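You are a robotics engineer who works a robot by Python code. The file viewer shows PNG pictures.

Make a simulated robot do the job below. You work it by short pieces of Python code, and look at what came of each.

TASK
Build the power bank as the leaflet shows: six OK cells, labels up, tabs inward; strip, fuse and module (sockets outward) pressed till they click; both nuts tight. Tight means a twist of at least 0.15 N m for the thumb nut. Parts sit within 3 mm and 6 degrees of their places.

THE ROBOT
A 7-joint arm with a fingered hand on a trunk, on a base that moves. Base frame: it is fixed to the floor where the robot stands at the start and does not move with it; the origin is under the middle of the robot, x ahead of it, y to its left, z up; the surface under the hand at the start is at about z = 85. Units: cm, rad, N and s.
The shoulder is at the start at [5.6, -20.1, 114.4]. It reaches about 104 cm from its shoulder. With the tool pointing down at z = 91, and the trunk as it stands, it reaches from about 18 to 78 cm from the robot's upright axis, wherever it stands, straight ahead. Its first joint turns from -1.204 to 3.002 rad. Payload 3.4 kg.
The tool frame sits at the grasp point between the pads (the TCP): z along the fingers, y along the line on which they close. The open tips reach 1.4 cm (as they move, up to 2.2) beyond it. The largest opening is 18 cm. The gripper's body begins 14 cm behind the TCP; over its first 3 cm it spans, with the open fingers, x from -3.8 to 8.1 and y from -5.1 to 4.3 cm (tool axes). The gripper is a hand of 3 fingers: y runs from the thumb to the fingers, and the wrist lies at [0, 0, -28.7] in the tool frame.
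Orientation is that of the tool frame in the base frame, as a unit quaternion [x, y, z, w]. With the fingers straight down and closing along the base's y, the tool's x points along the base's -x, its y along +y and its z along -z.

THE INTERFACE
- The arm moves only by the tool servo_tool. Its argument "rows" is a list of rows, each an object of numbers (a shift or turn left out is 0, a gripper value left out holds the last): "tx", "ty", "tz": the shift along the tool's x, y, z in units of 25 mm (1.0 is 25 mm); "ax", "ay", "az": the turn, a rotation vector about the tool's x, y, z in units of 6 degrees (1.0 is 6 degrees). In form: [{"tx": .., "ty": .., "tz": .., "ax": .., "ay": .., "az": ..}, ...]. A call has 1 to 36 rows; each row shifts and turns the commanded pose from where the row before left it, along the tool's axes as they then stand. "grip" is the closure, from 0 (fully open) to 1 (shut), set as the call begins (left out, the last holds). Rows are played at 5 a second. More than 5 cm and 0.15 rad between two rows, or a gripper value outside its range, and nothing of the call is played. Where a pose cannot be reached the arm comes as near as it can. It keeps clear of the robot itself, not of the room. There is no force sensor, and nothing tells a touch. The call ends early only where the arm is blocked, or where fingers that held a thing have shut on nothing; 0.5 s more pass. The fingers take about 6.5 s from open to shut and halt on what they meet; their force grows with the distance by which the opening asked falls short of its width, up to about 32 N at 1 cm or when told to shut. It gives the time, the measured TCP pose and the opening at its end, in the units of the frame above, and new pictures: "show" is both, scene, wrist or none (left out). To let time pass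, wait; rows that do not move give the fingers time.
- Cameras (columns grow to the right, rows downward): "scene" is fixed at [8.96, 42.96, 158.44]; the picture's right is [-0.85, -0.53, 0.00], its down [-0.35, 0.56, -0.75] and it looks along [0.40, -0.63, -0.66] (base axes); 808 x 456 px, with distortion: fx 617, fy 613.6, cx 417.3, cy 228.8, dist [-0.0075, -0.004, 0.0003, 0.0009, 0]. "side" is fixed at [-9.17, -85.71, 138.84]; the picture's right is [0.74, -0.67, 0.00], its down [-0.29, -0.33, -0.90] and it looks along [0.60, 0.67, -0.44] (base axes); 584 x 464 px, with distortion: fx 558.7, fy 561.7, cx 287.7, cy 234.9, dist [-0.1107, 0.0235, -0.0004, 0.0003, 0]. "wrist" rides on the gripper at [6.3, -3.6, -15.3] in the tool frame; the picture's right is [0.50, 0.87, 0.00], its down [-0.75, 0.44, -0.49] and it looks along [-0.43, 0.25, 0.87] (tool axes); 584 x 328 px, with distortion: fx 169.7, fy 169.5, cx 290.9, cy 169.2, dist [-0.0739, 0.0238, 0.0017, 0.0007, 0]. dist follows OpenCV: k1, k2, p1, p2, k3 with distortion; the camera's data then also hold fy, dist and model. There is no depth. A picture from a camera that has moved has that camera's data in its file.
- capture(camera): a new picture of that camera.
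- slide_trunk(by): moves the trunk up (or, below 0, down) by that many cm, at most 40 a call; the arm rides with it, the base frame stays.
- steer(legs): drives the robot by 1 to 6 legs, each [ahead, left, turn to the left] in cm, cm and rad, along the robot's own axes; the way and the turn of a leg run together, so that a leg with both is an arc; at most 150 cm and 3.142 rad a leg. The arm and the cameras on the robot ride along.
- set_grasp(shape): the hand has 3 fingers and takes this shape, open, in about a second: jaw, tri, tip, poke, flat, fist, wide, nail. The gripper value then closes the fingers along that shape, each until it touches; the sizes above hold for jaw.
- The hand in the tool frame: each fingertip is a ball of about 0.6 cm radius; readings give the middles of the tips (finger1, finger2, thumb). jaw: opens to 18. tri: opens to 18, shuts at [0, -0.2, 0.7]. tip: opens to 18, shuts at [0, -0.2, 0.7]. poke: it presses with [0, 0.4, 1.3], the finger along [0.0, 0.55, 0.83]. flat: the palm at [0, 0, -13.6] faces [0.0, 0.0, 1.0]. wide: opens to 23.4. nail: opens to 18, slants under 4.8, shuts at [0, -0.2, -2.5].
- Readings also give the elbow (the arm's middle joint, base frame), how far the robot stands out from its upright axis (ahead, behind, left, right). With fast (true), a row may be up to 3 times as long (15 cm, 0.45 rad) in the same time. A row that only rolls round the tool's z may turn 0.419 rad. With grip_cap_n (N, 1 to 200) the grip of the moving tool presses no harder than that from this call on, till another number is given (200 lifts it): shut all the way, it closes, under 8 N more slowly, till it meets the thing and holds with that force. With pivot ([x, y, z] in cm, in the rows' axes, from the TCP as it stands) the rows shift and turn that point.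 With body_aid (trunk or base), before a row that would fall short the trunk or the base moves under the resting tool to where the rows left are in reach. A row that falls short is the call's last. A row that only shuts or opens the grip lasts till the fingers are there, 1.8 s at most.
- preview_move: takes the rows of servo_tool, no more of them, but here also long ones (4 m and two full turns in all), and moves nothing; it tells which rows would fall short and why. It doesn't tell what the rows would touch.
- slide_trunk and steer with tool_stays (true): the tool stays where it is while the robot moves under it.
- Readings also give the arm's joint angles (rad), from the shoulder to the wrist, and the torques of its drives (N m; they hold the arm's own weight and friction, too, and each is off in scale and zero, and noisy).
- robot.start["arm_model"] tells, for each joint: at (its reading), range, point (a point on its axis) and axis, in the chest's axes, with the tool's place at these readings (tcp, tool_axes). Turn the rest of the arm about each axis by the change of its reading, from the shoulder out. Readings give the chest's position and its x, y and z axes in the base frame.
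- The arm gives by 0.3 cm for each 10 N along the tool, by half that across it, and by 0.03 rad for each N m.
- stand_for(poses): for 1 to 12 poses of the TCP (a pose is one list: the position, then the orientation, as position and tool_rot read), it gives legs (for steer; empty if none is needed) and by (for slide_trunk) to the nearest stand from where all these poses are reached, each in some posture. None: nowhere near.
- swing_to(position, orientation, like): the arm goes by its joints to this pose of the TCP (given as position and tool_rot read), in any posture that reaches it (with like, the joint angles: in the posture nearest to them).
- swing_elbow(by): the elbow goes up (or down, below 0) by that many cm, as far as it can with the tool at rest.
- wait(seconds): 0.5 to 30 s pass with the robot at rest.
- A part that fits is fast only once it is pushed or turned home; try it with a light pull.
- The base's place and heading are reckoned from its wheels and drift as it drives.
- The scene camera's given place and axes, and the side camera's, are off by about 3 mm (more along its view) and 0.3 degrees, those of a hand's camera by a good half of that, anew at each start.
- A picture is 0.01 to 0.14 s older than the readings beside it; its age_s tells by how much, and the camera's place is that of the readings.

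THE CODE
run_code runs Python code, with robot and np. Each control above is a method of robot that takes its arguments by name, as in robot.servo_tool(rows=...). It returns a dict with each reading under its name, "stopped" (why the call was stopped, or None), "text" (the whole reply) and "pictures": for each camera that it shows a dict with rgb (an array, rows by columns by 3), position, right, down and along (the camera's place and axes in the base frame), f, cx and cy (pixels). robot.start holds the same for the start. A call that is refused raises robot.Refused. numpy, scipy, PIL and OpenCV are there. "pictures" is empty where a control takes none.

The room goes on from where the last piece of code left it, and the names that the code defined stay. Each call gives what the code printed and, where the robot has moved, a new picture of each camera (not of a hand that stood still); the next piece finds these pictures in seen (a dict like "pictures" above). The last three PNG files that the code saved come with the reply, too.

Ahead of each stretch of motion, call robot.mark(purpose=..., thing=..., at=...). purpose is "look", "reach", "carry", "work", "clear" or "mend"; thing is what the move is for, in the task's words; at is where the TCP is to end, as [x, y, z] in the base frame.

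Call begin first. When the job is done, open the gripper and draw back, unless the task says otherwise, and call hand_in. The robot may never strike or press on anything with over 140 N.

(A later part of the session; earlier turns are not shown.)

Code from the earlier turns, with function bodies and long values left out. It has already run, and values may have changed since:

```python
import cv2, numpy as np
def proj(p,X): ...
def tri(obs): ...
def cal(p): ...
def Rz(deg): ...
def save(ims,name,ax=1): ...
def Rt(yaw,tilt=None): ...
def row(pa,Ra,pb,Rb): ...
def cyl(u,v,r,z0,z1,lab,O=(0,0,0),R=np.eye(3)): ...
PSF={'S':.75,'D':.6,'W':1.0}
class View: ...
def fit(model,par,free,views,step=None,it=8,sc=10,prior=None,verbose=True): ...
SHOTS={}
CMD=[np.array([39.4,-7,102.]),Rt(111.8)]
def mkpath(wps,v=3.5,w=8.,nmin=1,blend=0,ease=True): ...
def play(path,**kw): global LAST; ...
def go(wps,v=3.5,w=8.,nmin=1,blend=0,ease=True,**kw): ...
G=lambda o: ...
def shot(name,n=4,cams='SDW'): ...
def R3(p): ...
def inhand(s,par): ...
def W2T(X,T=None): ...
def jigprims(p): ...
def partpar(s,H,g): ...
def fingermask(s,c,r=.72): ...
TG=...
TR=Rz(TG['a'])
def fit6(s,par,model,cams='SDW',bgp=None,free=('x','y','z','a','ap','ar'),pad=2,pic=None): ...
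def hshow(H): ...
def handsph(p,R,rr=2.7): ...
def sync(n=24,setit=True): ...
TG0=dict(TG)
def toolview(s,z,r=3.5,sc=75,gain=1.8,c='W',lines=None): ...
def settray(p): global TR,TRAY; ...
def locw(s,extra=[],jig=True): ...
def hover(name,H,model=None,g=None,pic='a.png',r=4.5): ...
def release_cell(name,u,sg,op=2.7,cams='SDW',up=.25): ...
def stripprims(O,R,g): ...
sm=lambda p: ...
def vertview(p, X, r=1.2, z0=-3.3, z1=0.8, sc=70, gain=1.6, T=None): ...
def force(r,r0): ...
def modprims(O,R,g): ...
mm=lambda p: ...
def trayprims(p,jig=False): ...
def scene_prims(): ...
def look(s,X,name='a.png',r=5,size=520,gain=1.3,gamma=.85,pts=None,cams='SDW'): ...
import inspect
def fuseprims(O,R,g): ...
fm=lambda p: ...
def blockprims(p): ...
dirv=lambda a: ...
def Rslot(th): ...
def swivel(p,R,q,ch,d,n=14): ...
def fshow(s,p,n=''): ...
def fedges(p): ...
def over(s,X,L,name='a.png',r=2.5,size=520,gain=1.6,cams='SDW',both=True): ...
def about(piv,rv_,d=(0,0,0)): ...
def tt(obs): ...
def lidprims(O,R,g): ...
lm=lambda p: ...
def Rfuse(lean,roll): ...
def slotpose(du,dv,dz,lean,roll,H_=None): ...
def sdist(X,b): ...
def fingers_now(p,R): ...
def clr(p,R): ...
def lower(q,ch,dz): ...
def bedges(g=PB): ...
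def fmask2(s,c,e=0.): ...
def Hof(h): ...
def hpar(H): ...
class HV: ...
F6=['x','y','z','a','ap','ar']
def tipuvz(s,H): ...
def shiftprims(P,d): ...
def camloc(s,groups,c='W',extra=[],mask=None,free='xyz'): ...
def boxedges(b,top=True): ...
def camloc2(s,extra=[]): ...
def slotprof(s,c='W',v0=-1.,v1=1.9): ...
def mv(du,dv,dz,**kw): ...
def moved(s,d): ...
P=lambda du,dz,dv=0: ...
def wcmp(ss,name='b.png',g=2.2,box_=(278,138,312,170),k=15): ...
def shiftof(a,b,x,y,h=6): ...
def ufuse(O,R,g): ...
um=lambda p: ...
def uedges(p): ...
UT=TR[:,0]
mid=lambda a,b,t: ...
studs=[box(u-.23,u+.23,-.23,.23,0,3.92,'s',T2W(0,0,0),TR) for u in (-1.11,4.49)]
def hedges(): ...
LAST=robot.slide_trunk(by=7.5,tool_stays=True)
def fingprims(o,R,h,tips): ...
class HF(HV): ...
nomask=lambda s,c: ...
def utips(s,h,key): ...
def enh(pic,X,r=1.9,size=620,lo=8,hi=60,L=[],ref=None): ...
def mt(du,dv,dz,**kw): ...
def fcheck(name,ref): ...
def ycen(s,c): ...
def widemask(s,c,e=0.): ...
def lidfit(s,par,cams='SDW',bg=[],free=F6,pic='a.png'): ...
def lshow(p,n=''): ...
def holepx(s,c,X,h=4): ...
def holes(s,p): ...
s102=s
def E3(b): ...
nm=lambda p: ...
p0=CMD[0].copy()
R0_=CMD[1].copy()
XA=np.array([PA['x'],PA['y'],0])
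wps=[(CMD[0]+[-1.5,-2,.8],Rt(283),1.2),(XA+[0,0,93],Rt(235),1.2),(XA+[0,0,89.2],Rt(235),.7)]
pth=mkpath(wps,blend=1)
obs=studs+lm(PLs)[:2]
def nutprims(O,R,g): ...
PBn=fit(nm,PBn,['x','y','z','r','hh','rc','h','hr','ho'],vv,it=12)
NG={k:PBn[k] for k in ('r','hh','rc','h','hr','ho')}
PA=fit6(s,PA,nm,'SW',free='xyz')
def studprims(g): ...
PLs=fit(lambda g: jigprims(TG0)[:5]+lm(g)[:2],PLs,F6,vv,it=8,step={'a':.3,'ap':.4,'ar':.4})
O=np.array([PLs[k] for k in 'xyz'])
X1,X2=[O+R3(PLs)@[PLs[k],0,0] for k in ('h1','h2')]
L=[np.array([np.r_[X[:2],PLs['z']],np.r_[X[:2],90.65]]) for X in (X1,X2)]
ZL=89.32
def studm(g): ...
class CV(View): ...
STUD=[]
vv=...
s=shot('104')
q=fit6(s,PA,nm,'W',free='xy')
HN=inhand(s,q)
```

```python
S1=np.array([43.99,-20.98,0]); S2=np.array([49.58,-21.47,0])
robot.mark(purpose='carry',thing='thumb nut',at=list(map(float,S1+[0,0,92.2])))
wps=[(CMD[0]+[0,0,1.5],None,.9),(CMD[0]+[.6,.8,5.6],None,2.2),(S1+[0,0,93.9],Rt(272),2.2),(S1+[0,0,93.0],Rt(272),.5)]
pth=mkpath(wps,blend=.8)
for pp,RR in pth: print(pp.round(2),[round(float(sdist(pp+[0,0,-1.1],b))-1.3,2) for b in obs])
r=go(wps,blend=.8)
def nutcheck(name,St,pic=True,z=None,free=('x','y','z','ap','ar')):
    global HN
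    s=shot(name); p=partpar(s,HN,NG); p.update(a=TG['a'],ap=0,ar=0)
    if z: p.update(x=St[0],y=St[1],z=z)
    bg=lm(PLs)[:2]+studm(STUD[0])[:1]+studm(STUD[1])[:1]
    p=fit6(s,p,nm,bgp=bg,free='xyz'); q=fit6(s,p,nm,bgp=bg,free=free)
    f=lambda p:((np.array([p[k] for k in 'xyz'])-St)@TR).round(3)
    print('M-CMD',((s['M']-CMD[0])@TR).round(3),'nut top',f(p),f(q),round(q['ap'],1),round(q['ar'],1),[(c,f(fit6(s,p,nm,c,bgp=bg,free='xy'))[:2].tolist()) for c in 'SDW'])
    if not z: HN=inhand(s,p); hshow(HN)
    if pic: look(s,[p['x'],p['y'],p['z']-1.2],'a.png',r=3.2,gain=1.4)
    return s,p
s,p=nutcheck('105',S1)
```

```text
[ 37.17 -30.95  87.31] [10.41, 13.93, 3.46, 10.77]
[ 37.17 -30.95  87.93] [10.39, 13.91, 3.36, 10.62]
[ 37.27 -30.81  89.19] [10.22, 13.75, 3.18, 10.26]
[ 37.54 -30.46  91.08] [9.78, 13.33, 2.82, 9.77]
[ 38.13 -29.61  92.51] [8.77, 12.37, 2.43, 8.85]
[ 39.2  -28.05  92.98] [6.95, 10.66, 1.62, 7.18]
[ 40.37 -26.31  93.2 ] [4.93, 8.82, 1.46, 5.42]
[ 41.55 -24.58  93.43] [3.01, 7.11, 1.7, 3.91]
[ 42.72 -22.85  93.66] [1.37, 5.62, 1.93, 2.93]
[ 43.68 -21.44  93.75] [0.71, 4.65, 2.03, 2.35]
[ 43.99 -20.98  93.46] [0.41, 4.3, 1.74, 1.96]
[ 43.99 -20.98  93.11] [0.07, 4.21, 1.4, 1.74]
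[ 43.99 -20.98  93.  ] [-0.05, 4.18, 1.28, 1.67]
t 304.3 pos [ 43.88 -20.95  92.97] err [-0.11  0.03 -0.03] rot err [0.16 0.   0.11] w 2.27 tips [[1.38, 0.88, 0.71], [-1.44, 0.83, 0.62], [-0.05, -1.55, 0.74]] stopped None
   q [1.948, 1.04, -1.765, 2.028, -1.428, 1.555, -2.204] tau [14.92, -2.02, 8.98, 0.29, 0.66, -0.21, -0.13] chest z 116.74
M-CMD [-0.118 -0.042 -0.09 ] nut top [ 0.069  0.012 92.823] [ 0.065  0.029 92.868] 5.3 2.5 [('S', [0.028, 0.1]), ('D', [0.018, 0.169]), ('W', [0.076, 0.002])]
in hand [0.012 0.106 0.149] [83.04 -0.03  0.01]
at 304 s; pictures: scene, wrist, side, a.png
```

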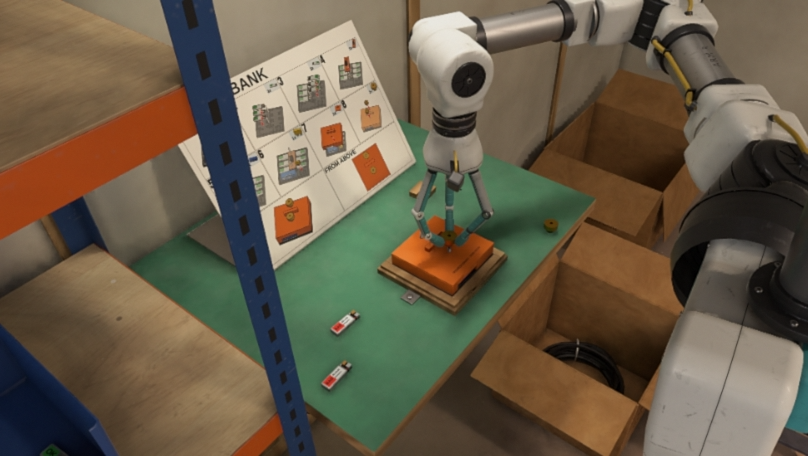

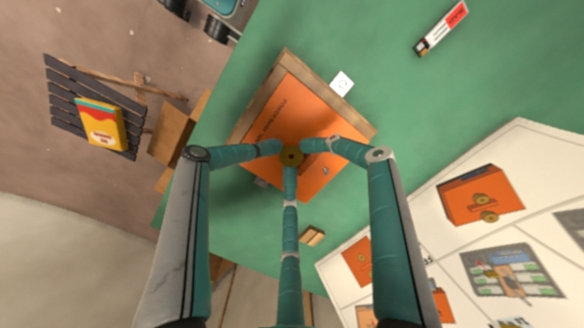

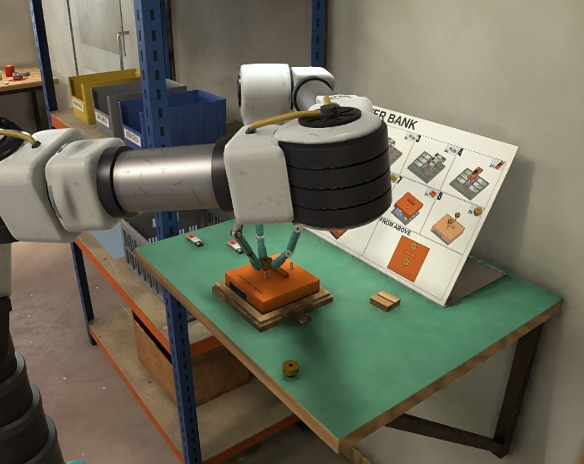

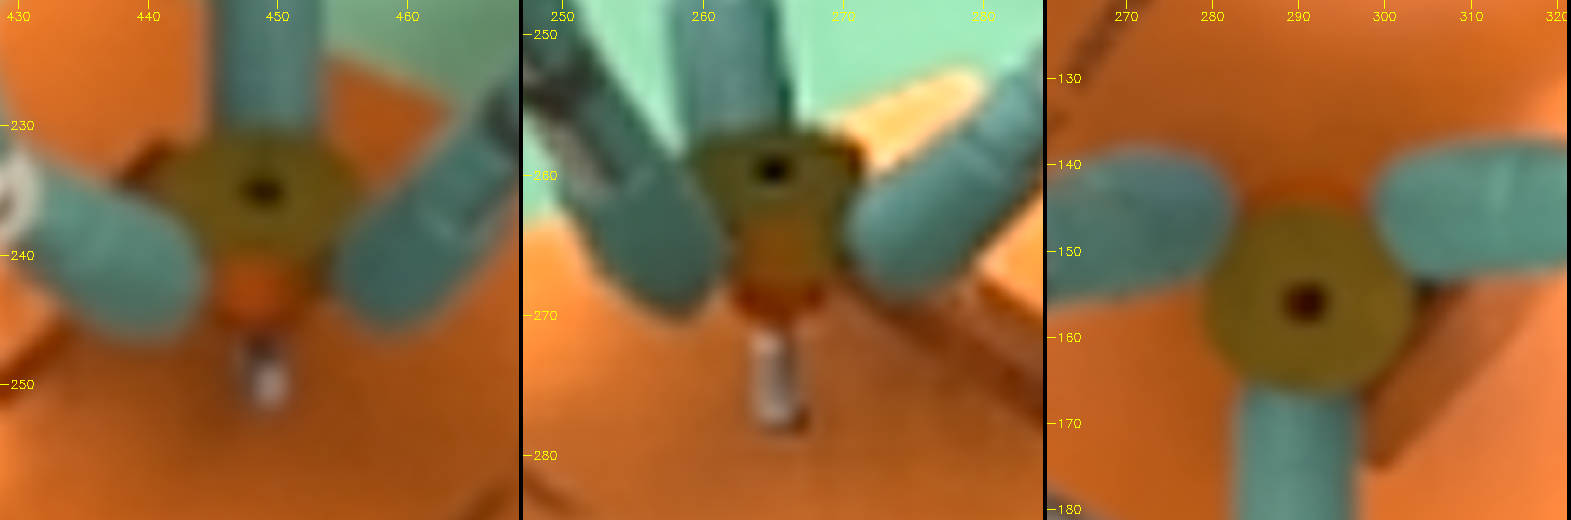

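```python
X=np.array([p[k] for k in 'xyz'])+[0,0,.1]
Y,e=tri([(cal(s[c]),holepx(s,c,X,5 if c=='W' else 3)) for c in 'SDW']); print(((Y-S1)@TR).round(3),e)
rfree=LAST; s105=s
r=mt(-.05,0,-.85,v=.25); print(force(r,rfree))
def holez(s,St,z,cams='SDW'):
    X=St+[0,0,z]; Y,e=tri([(cal(s[c]),holepx(s,c,X,5 if c=='W' else 3)) for c in cams]); print('hole',((Y-St)@TR).round(3),np.abs(e).max()); return Y
s,p=nutcheck('106',S1); holez(s,S1,p['z']+.1);
```

```text
[-0.051  0.2   93.121] [array([-0.07, -0.74]), array([-0.01,  0.31]), array([ 0.15, -0.95])]
t 305.7 pos [ 43.87 -21.09  91.95] err [-0.07 -0.11 -0.2 ] rot err [ 0.16  0.   -0.06] w 2.27 tips [[1.39, 0.66, 0.7], [-1.44, 0.83, 0.62], [-0.05, -1.55, 0.74]] stopped None
   q [1.934, 1.044, -1.768, 2.032, -1.442, 1.543, -2.204] tau [14.79, -1.7, 8.75, 0.82, 0.68, -0.27, -0.11] chest z 116.74
[ 0.9  0.3 -0. ]
M-CMD [-0.008 -0.041 -0.147] nut top [ 0.025  0.035 92.012] [ 0.025  0.043 92.034] 3.1 -0.5 [('S', [0.024, 0.03]), ('D', [-0.014, 0.071]), ('W', [0.025, 0.035])]
in hand [0.037 0.083 0.094] [82.95  0.07 -0.09]
hole [-0.091  0.186 92.3  ] 0.61
at 306 s; pictures: scene, wrist, side, a.png
```

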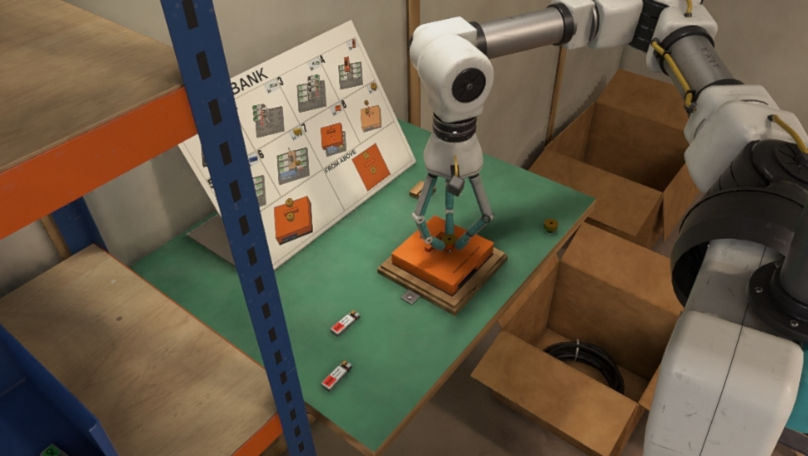

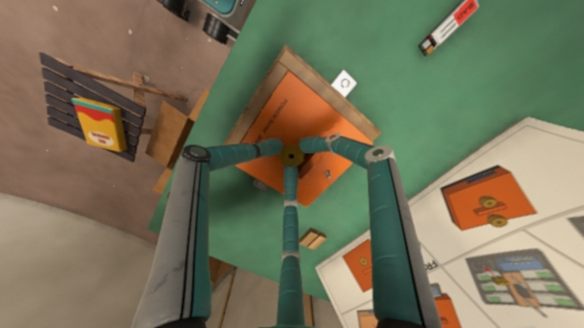

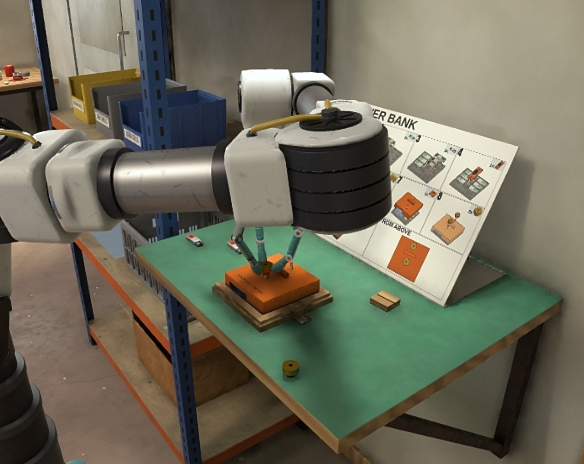

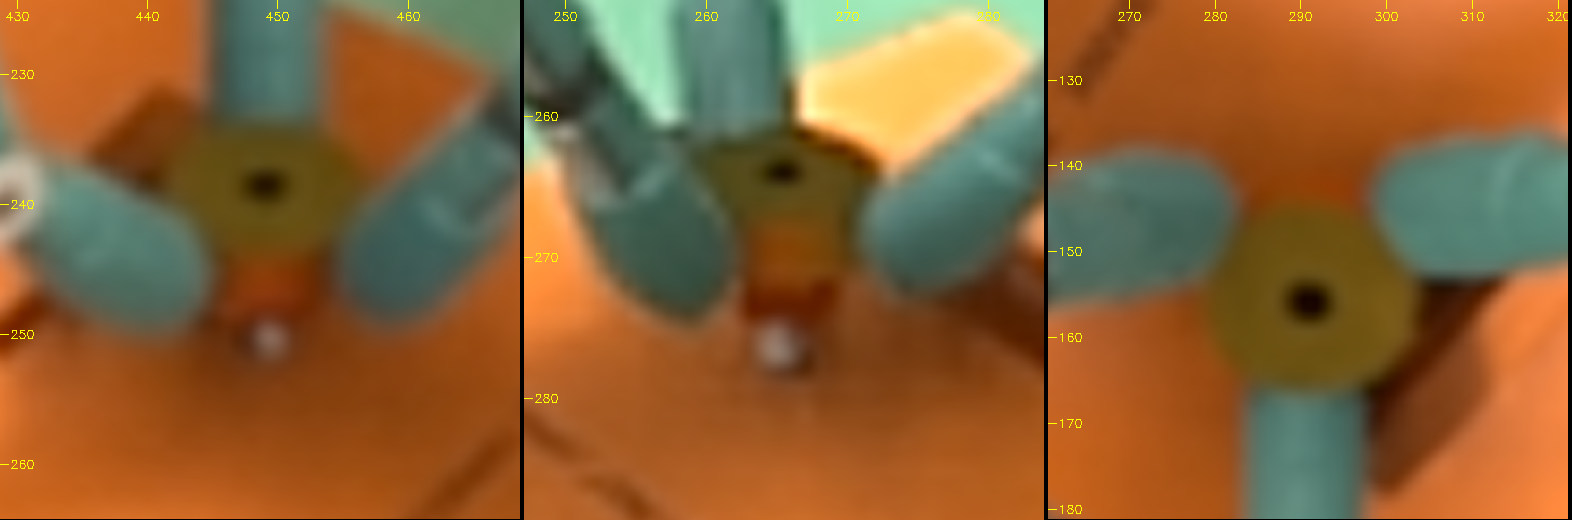

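```python
r=mt(-.01,-.01,-.45,v=.2); print(force(r,rfree))
s,p=nutcheck('107',S1); holez(s,S1,p['z']+.1);
```

```text
t 306.9 pos [ 43.87 -21.02  91.53] err [-0.06 -0.04 -0.17] rot err [ 0.16  0.16 -0.06] w 2.25 tips [[1.36, 0.78, 0.6], [-1.33, 0.74, 0.69], [0.1, -1.58, 0.7]] stopped None
   q [1.925, 1.042, -1.772, 2.033, -1.45, 1.536, -2.203] tau [15.55, -2.75, 9.31, 0.32, 0.58, -0.59, -0.08] chest z 116.74
[-0.8 -1.5 -0.5]
M-CMD [ 0.024 -0.027 -0.125] nut top [ 0.069 -0.061 91.45 ] [ 0.065 -0.06  91.449] -0.0 0.2 [('S', [0.02, -0.008]), ('D', [0.069, -0.061]), ('W', [0.064, -0.061])]
in hand [-0.057  0.116  0.212] [82.99 -0.11 -0.02]
hole [ 0.022 -0.024 91.536] 0.18
at 307 s; pictures: scene, wrist, side, a.png
```

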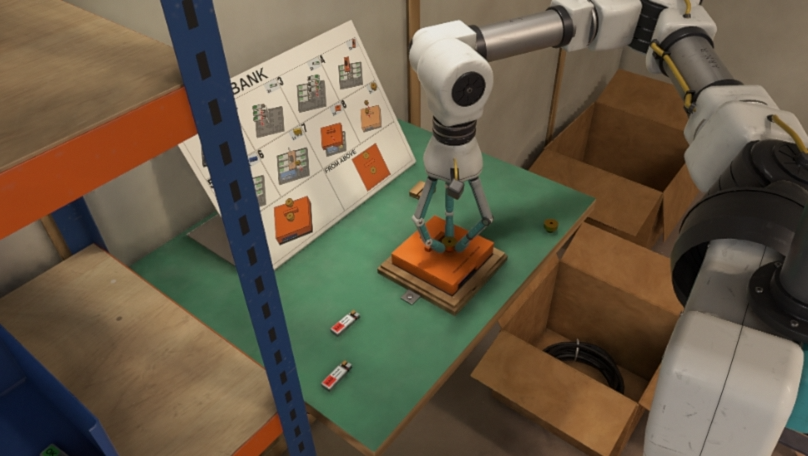

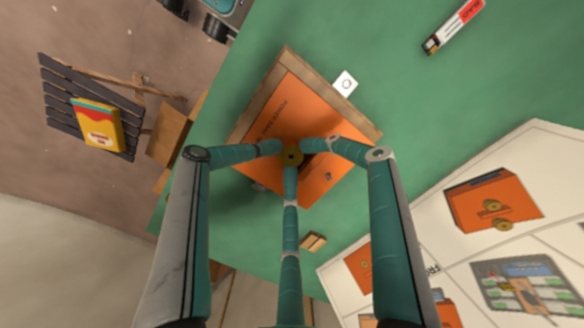

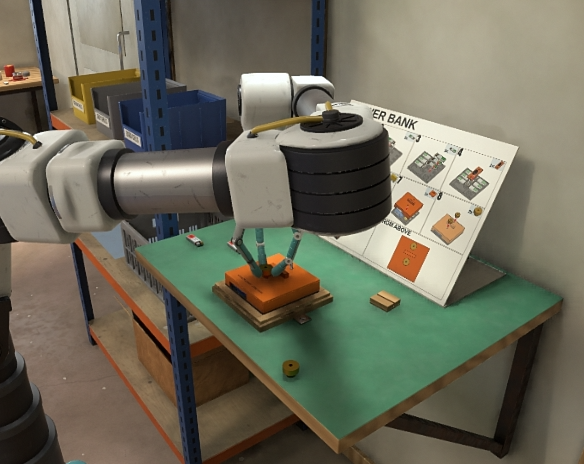

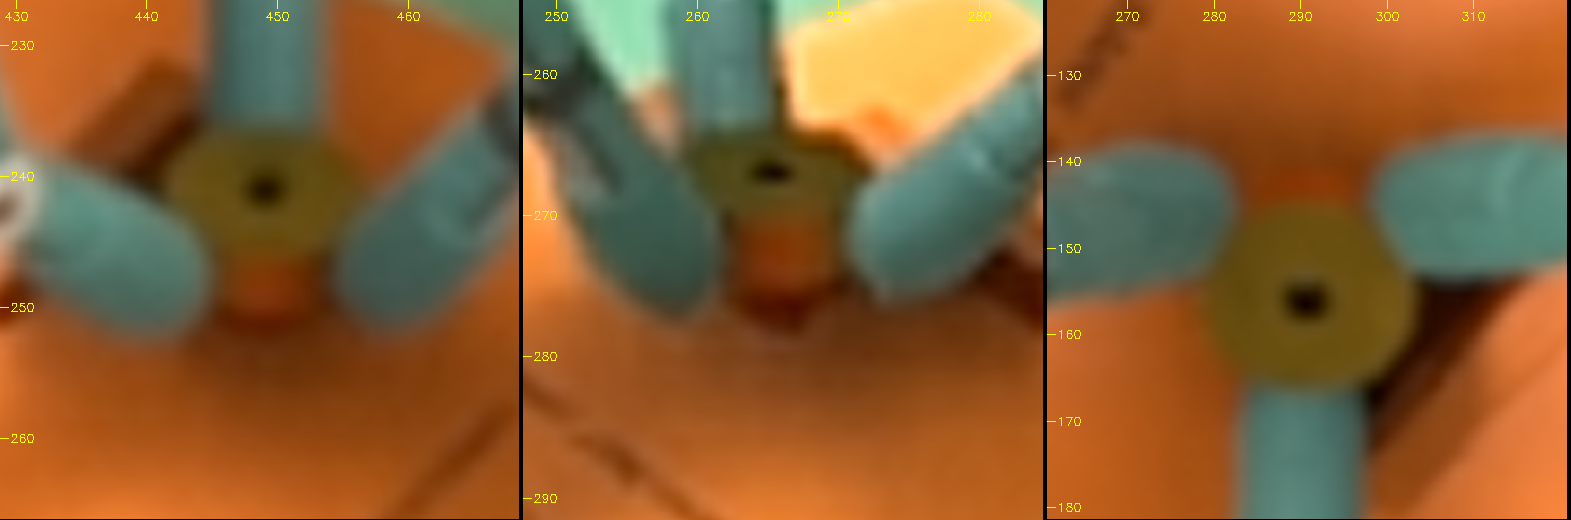

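```python
s107=s
r=mt(-.02,0,-.38,v=.2); print(force(r,rfree))
s,p=nutcheck('108',S1); holez(s,S1,p['z']+.1);
def hrow(s,St,z):
    out=[]
    for c in 'SD':
        q=cal(s[c]); uv=holepx(s,c,St+[0,0,z],3); zs=np.linspace(z-1,z+1,201); out.append(round(float(zs[np.abs(proj(q,St+np.outer(zs,[0,0,1]))[:,1]-uv[1]).argmin()]),2))
    return out
print(hrow(s105,S1,92.9),hrow(SHOTS['106'],S1,92.05),hrow(s107,S1,91.55),hrow(s,S1,p['z']+.08))
```

```text
t 307.9 pos [ 43.95 -20.98  91.46] err [0.04 0.   0.14] rot err [ 0.16  0.   -0.06] w 2.29 tips [[1.36, 0.78, 0.6], [-1.42, 0.77, 0.6], [-0.01, -1.47, 0.64]] stopped None
   q [1.922, 1.042, -1.772, 2.033, -1.454, 1.532, -2.203] tau [13.34, -2.95, 7.41, 0.55, 0.31, -0.78, -0.12] chest z 116.64
[-1.  -2.1  5.5]
M-CMD [0.046 0.009 0.125] nut top [ 0.052 -0.054 91.235] [ 0.026 -0.011 91.346] 5.4 -2.7 [('S', [0.136, -0.13]), ('D', [0.023, -0.03]), ('W', [0.052, -0.052])]
in hand [-0.061  0.112  0.123] [82.98  0.03 -0.12]
hole [-0.017  0.011 91.505] 0.27
[92.8, 92.92] [92.05, 92.37] [91.53, 91.55] [91.51, 91.49]
at 308 s; pictures: scene, wrist, side, a.png
```

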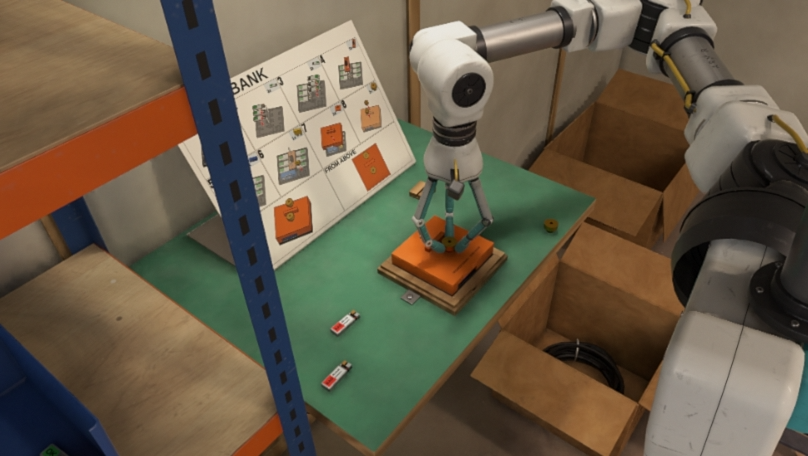

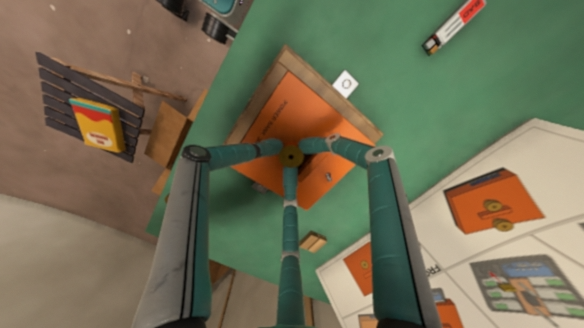

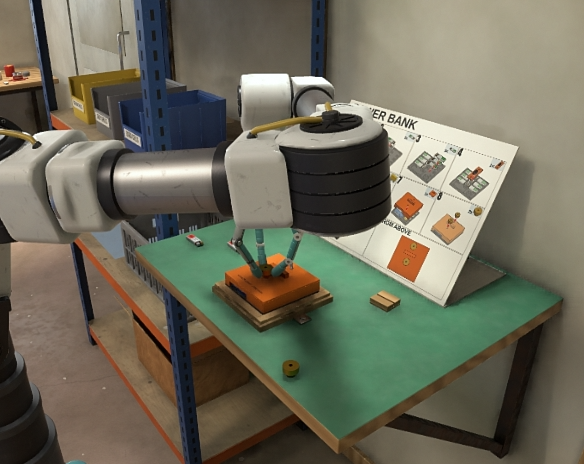

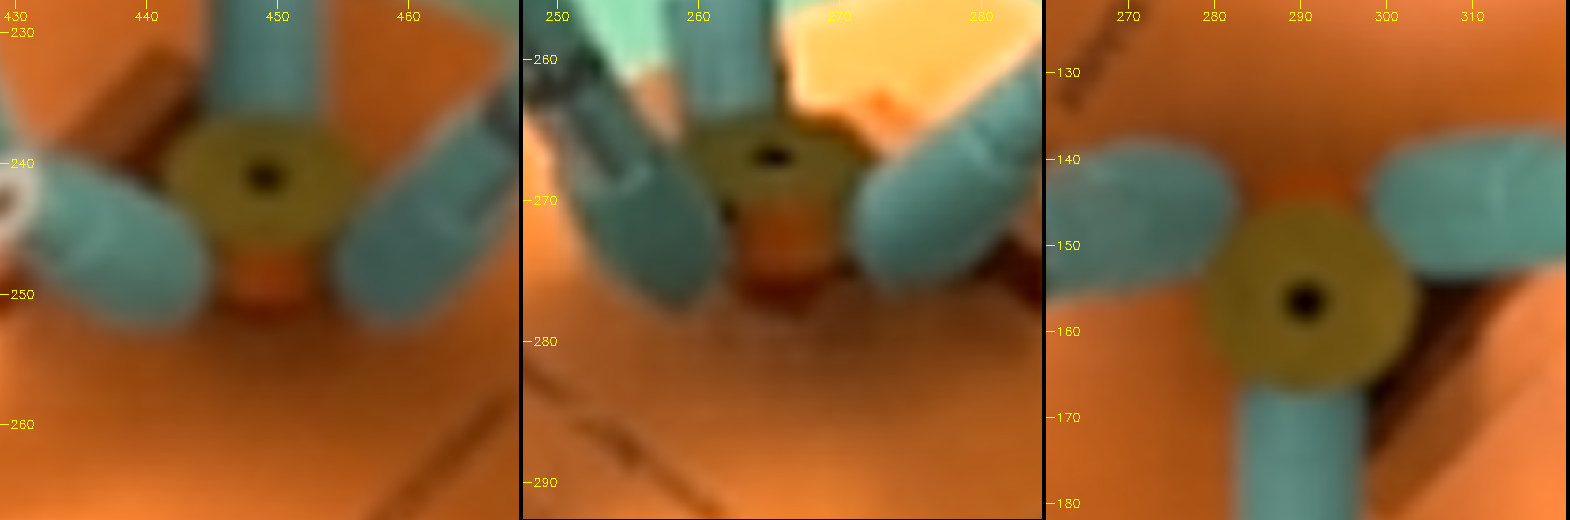

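```python
s108=s
def psi(): 
    return np.degrees(np.arctan2(CMD[1][1,1],CMD[1][0,1]))-90
PSI=[272.]
def rollpath(to,step=21,p=None):
    a=PSI[0]; n=int(np.ceil(abs(to-a)/step))+1; w=np.ones(n); w[0]=w[-1]=.5; c=np.cumsum(w)/w.sum(); PSI[0]=to
    p=CMD[0].copy() if p is None else p
    return [(p,Rt(a+(to-a)*t)) for t in c]
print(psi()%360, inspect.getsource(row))
robot.mark(purpose='work',thing='thumb nut',at=list(map(float,S1+[0,0,91.2])))
p1=np.r_[S1[:2]-.02*UT[:2],CMD[0][2]]; PSI[0]=265.
r=play([(p1,Rt(265))]+rollpath(20,18,p1)); print(force(r,rfree))
s,p=nutcheck('109',S1); holez(s,S1,p['z']+.1); print(hrow(s,S1,91.4))
```

```text
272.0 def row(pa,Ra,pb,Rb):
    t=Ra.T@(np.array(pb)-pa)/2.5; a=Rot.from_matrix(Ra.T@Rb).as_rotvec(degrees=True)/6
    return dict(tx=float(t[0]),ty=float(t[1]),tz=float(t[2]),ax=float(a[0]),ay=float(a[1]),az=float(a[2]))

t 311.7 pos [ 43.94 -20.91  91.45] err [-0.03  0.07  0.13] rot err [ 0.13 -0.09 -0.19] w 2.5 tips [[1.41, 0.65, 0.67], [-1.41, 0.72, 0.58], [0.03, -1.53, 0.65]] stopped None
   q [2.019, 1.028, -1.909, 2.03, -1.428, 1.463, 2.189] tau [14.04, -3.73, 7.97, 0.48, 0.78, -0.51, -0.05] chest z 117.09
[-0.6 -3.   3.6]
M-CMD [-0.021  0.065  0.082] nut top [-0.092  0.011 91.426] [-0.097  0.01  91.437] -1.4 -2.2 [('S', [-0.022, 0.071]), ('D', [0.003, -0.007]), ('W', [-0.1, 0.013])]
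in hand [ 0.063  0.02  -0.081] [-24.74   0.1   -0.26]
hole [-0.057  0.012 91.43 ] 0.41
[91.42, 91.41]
at 312 s; pictures: scene, wrist, side, a.png
```

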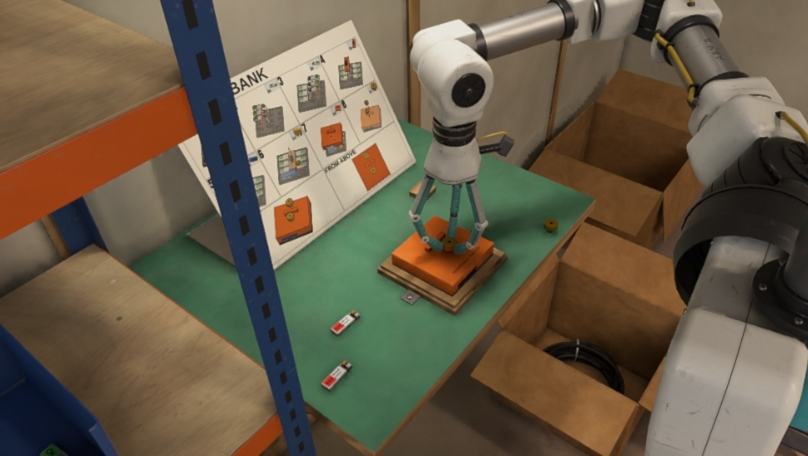

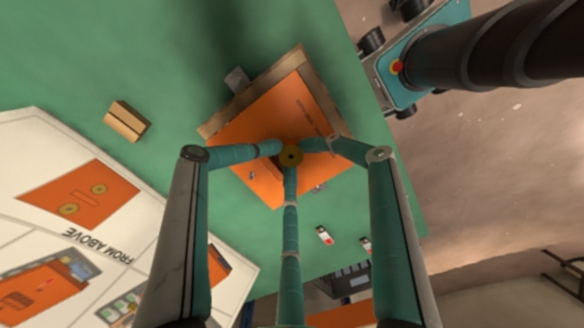

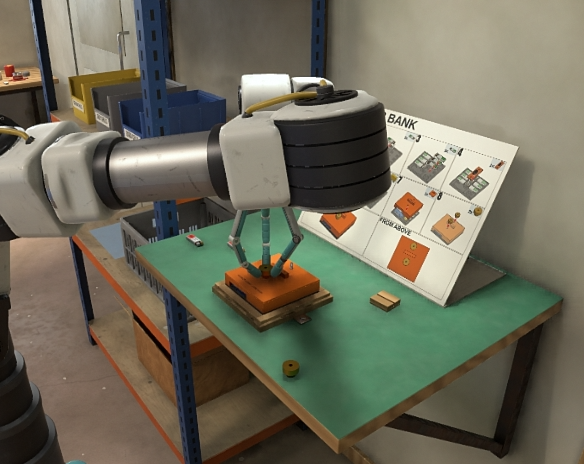

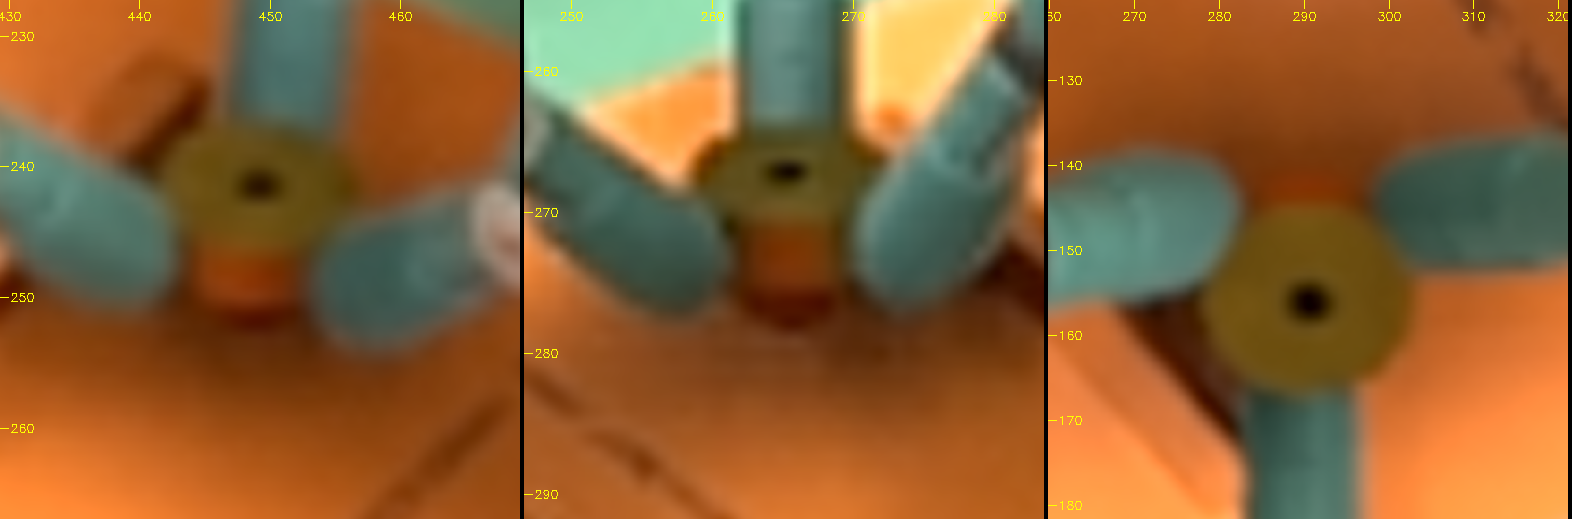

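```python
def rewind(St,to,zh,lift=.45):
    a=PSI[0]; p0=CMD[0].copy(); p1=np.r_[St[:2],zh+.2]; pa=rollpath(to,22.5); n=len(pa); path=[(p0,CMD[1].copy())]
    for i,(pp,RR) in enumerate(pa):
        up=lift*min(1,(i+1)/1.5,(n-1-i)/1.5); path.append((p1+[0,0,up],RR))
    return play(path,grip=G(3.6),fast=True)
def screw(to,cap=8,step=19,dz=-.12):
    p0=CMD[0].copy(); a=PSI[0]; p1=p0+[0,0,dz]; PSI[0]=a-7
    return play([(p0,CMD[1].copy()),(p1,Rt(a-7))]+rollpath(to,step,p1),grip=G(1.0),grip_cap_n=cap)
def twist(r):
    t=np.array(r['fingertips']); c=t.mean(0); a=np.degrees(np.arctan2(t[:,1]-c[1],t[:,0]-c[0]))-[30,150,-90]; return round(float(a.mean()),1), r['joint torques'][6]
def nlook(name,St,z):
    s=shot(name); Y=holez(s,St,z); hr=hrow(s,St,z); print(hr,'twist,tau7',twist(s['r'])); look(s,St+[0,0,z-.8],'a.png',r=3.2,gain=1.4); return s,float(np.mean(hr))
S1c=S1-.03*UT
r=rewind(S1c,285,91.42); s,zh=nlook('110',S1,91.42)
r=screw(5); s,zh=nlook('111',S1,91.35)
```

```text
t 316.0 pos [ 43.97 -20.96  91.63] err [0.01 0.02 0.01] rot err [0.05 0.25 0.11] w 3.62 tips [[2.12, 1.2, 0.7], [-2.16, 1.18, 0.63], [0.03, -2.37, 0.67]] stopped None
   q [1.906, 1.042, -1.756, 2.028, -1.452, 1.541, -2.431] tau [14.76, -2.59, 9.09, 0.19, 0.84, -0.24, -0.15] chest z 116.79
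hole [ 0.043 -0.053 91.448] 0.43
[91.43, 91.51] twist,tau7 (0.5, -0.15)
t 320.7 pos [ 43.76 -20.98  91.36] err [-0.2  -0.   -0.14] rot err [ 0.12 -0.22 -0.07] w 2.42 tips [[1.28, 0.73, 0.6], [-1.52, 0.84, 0.61], [-0.07, -1.58, 0.59]] stopped None
   q [1.986, 1.033, -1.869, 2.035, -1.44, 1.482, 2.456] tau [15.07, -2.77, 9.23, 0.19, 0.91, -0.78, -0.07] chest z 117.19
hole [-0.018  0.014 91.38 ] 0.4
[91.36, 91.36] twist,tau7 (-0.5, -0.07)
at 321 s; pictures: scene, wrist, side, a.png
```

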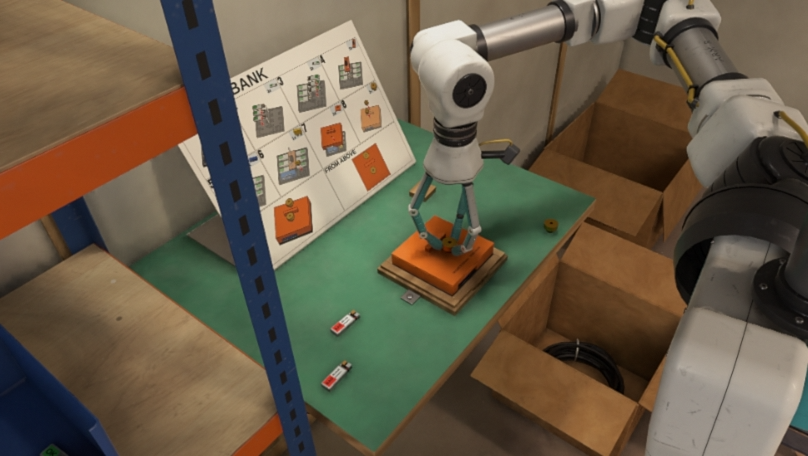

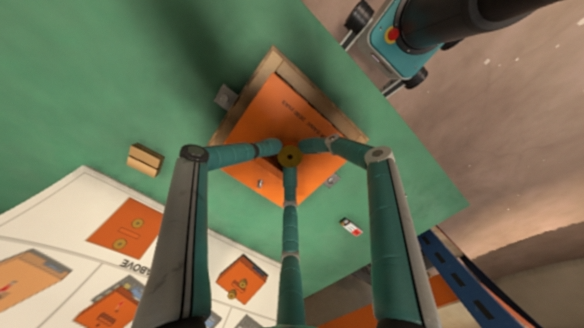

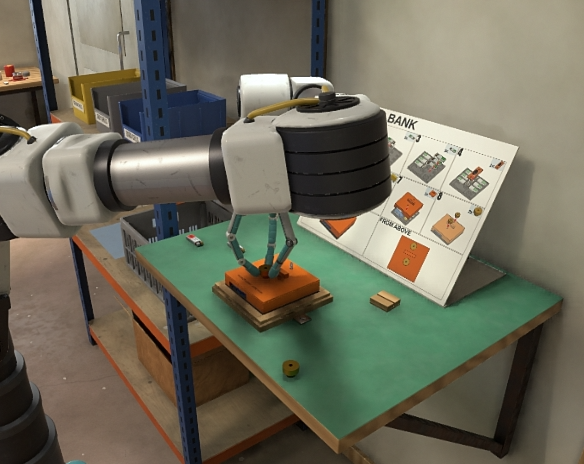

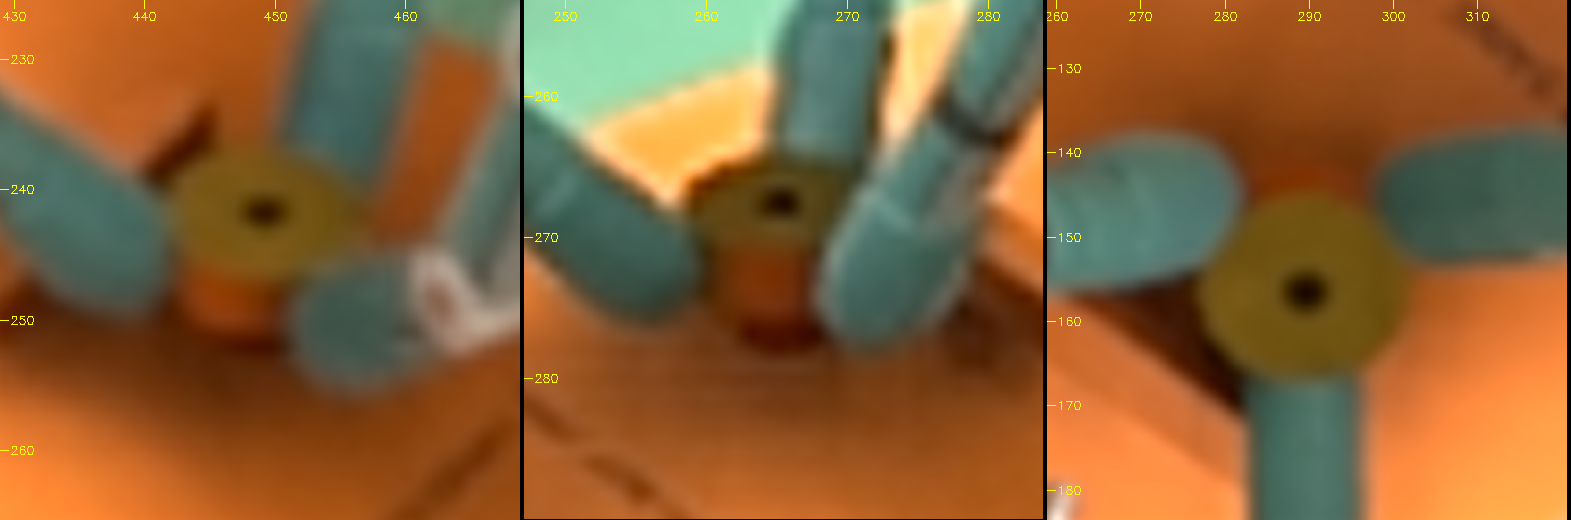

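```python
def cycle(St,Stc,zh,a0,a1,name):
    rewind(Stc,a0,zh); r=screw(a1); return nlook(name,St,zh-.07)
for k in ('112','113'):
    s,zh=cycle(S1,S1c,zh,285,5,k)
    if abs(twist(s['r'])[0])>3.5 or s['r']['joint torques'][6]>.03: break
```

```text
t 325.2 pos [ 43.98 -20.82  91.48] err [ 0.02  0.16 -0.08] rot err [0.14 0.18 0.02] w 3.46 tips [[2.08, 1.16, 0.81], [-2.08, 1.2, 0.68], [0.0, -2.41, 0.66]] stopped None
   q [1.901, 1.042, -1.752, 2.028, -1.457, 1.541, -2.431] tau [14.84, -1.57, 9.11, -0.11, 0.71, -0.24, -0.11] chest z 117.01
t 330.2 pos [ 44.05 -20.94  91.28] err [ 0.09  0.04 -0.16] rot err [ 0.23 -0.1   0.04] w 2.29 tips [[1.38, 0.8, 0.71], [-1.4, 0.66, 0.62], [0.05, -1.66, 0.68]] stopped None
   q [2.009, 1.03, -1.897, 2.03, -1.431, 1.468, 2.447] tau [15.64, -3.3, 8.47, -0.53, 0.63, -0.33, -0.16] chest z 116.99
hole [-0.1    0.041 91.368] 0.83
[91.33, 91.31] twist,tau7 (2.2, -0.16)
t 334.7 pos [ 43.9  -20.96  91.37] err [-0.06  0.02 -0.15] rot err [-0.02  0.16 -0.21] w 3.72 tips [[2.1, 1.18, 0.7], [-2.08, 1.09, 0.72], [-0.07, -2.41, 0.72]] stopped None
   q [1.892, 1.044, -1.735, 2.03, -1.461, 1.55, -2.423] tau [14.95, -2.06, 8.99, 0.13, 0.63, -0.28, -0.17] chest z 116.8
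t 339.4 pos [ 43.97 -20.96  91.25] err [ 0.01  0.02 -0.15] rot err [0.22 0.24 0.16] w 2.29 tips [[1.35, 0.72, 0.76], [-1.38, 0.8, 0.77], [-0.03, -1.65, 0.62]] stopped None
   q [2.007, 1.031, -1.89, 2.03, -1.428, 1.473, 2.445] tau [16.11, -3.09, 8.84, 0.68, 0.89, 0.14, -0.06] chest z 116.93
hole [-0.153 -0.006 91.244] 1.41
[91.31, 91.04] twist,tau7 (-1.0, -0.06)
at 339 s; pictures: scene, wrist, side, a.png
```

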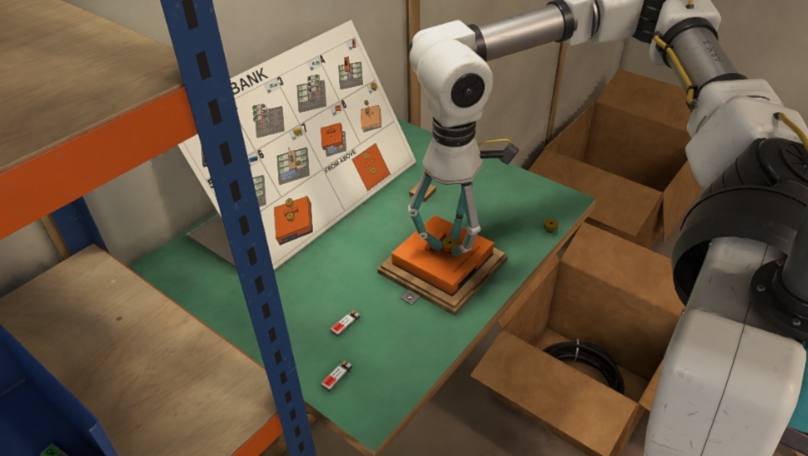

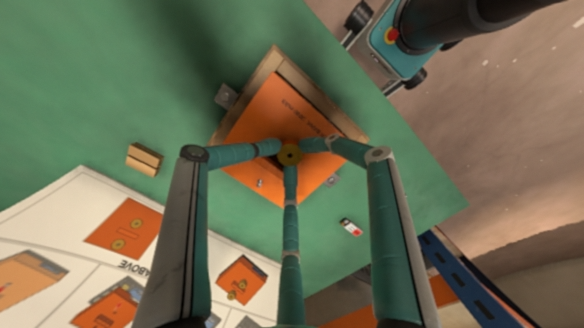

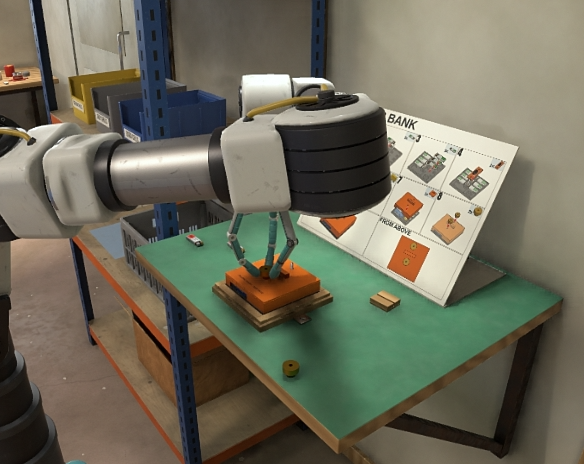

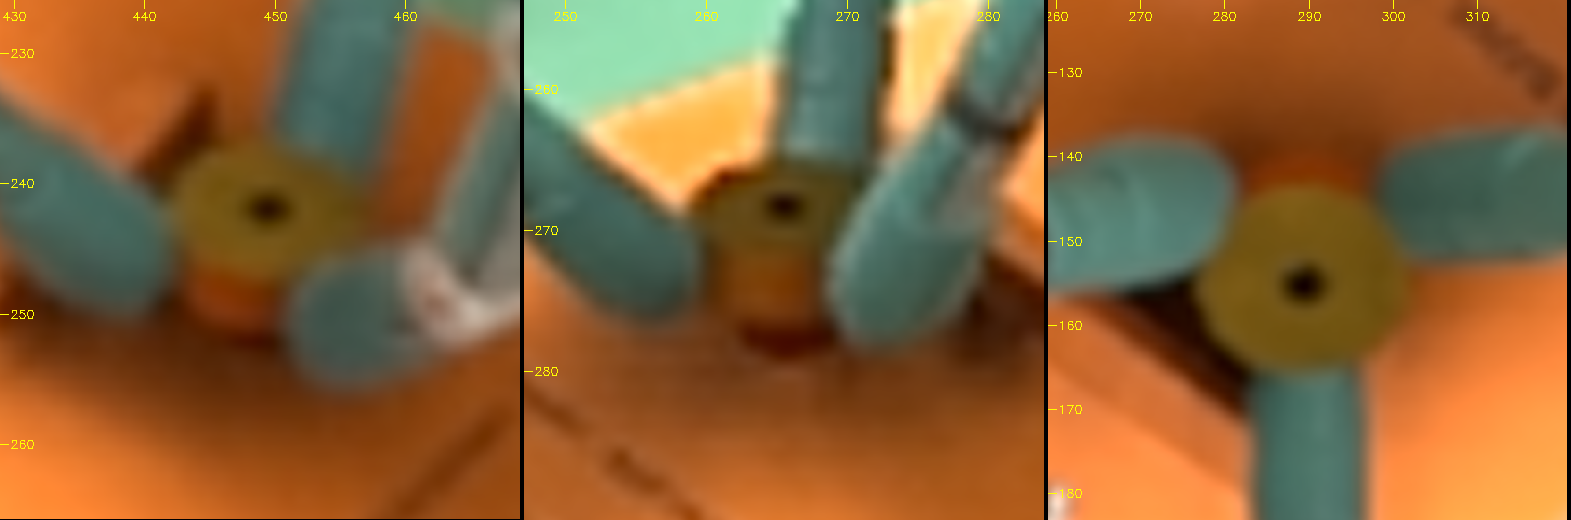

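```python
def relz(s,key,z):
    mk=lambda c: fingermask(s,c,1.0)
    vv=[View(s[c],lm(PLs),pad=3,ss=3,mask=mk(c)) for c in 'SD']
    g=fit(lambda g: jigprims(TG0)[:5]+lm(g)[:2],dict(PLs,z=ZL,ap=0,ar=0),'xya',vv,it=5,step={'a':.3},verbose=False)
    St=np.array([g['x'],g['y'],0])+Rz(g['a'])@[g[key],0,0]
    print('lid',W2T([g['x'],g['y'],ZL])[:2].round(2),round(g['a']-TG['a'],2),'hole z',hrow(s,St,z),end=' ')
    bg=lm(g)[:2]; p=dict(NG,x=St[0],y=St[1],z=z-.05,a=0,ap=0,ar=0); zz=[round(float(fit6(s,p,nm,c,bgp=bg,free='z')['z']),2) for c in 'SD']; print('fit z',zz)
    return St,float(np.mean(hrow(s,St,z)))
for k,z in (('108',91.5),('109',91.42),('111',91.36),('112',91.3),('113',91.24)): relz(SHOTS[k],'h1',z)
s,zh=cycle(S1,S1c,91.24,285,5,'114'); relz(s,'h1',91.18)
```

```text
lid [ 0.14 -0.01] -0.16 hole z [91.48, 91.75] fit z [91.38, 91.42]
lid [ 0.11 -0.02] -0.33 hole z [91.4, 91.41] fit z [91.36, 91.42]
lid [ 0.1  -0.02] -0.17 hole z [91.35, 91.37] fit z [91.33, 91.36]
lid [ 0.16 -0.02] -0.21 hole z [91.29, 91.29] fit z [91.25, 91.27]
lid [ 0.16 -0.08] -0.18 hole z [91.22, 91.11] fit z [91.17, 91.21]
t 343.9 pos [ 43.94 -20.97  91.3 ] err [-0.02  0.01 -0.14] rot err [ 0.14  0.18 -0.05] w 3.4 tips [[2.06, 1.15, 0.81], [-2.04, 1.12, 0.7], [0.0, -2.44, 0.81]] stopped None
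   q [1.878, 1.045, -1.723, 2.03, -1.464, 1.553, -2.429] tau [14.68, -1.51, 9.19, 0.59, 0.54, -0.31, -0.16] chest z 116.73
t 348.6 pos [ 43.94 -20.93  91.26] err [-0.02  0.05 -0.06] rot err [ 0.11  0.   -0.07] w 2.16 tips [[1.38, 0.77, 0.67], [-1.39, 0.78, 0.73], [-0.01, -1.57, 0.66]] stopped None
   q [2.007, 1.03, -1.888, 2.032, -1.429, 1.475, 2.45] tau [15.32, -2.4, 9.4, -0.94, 0.27, -0.38, -0.08] chest z 116.75
hole [-0.13   0.063 91.187] 1.46
[91.19, 91.06] twist,tau7 (-0.2, -0.08)
lid [ 0.17 -0.01] -0.18 hole z [91.15, 91.09] fit z [91.11, 91.16]
at 349 s; pictures: scene, wrist, side, a.png
```

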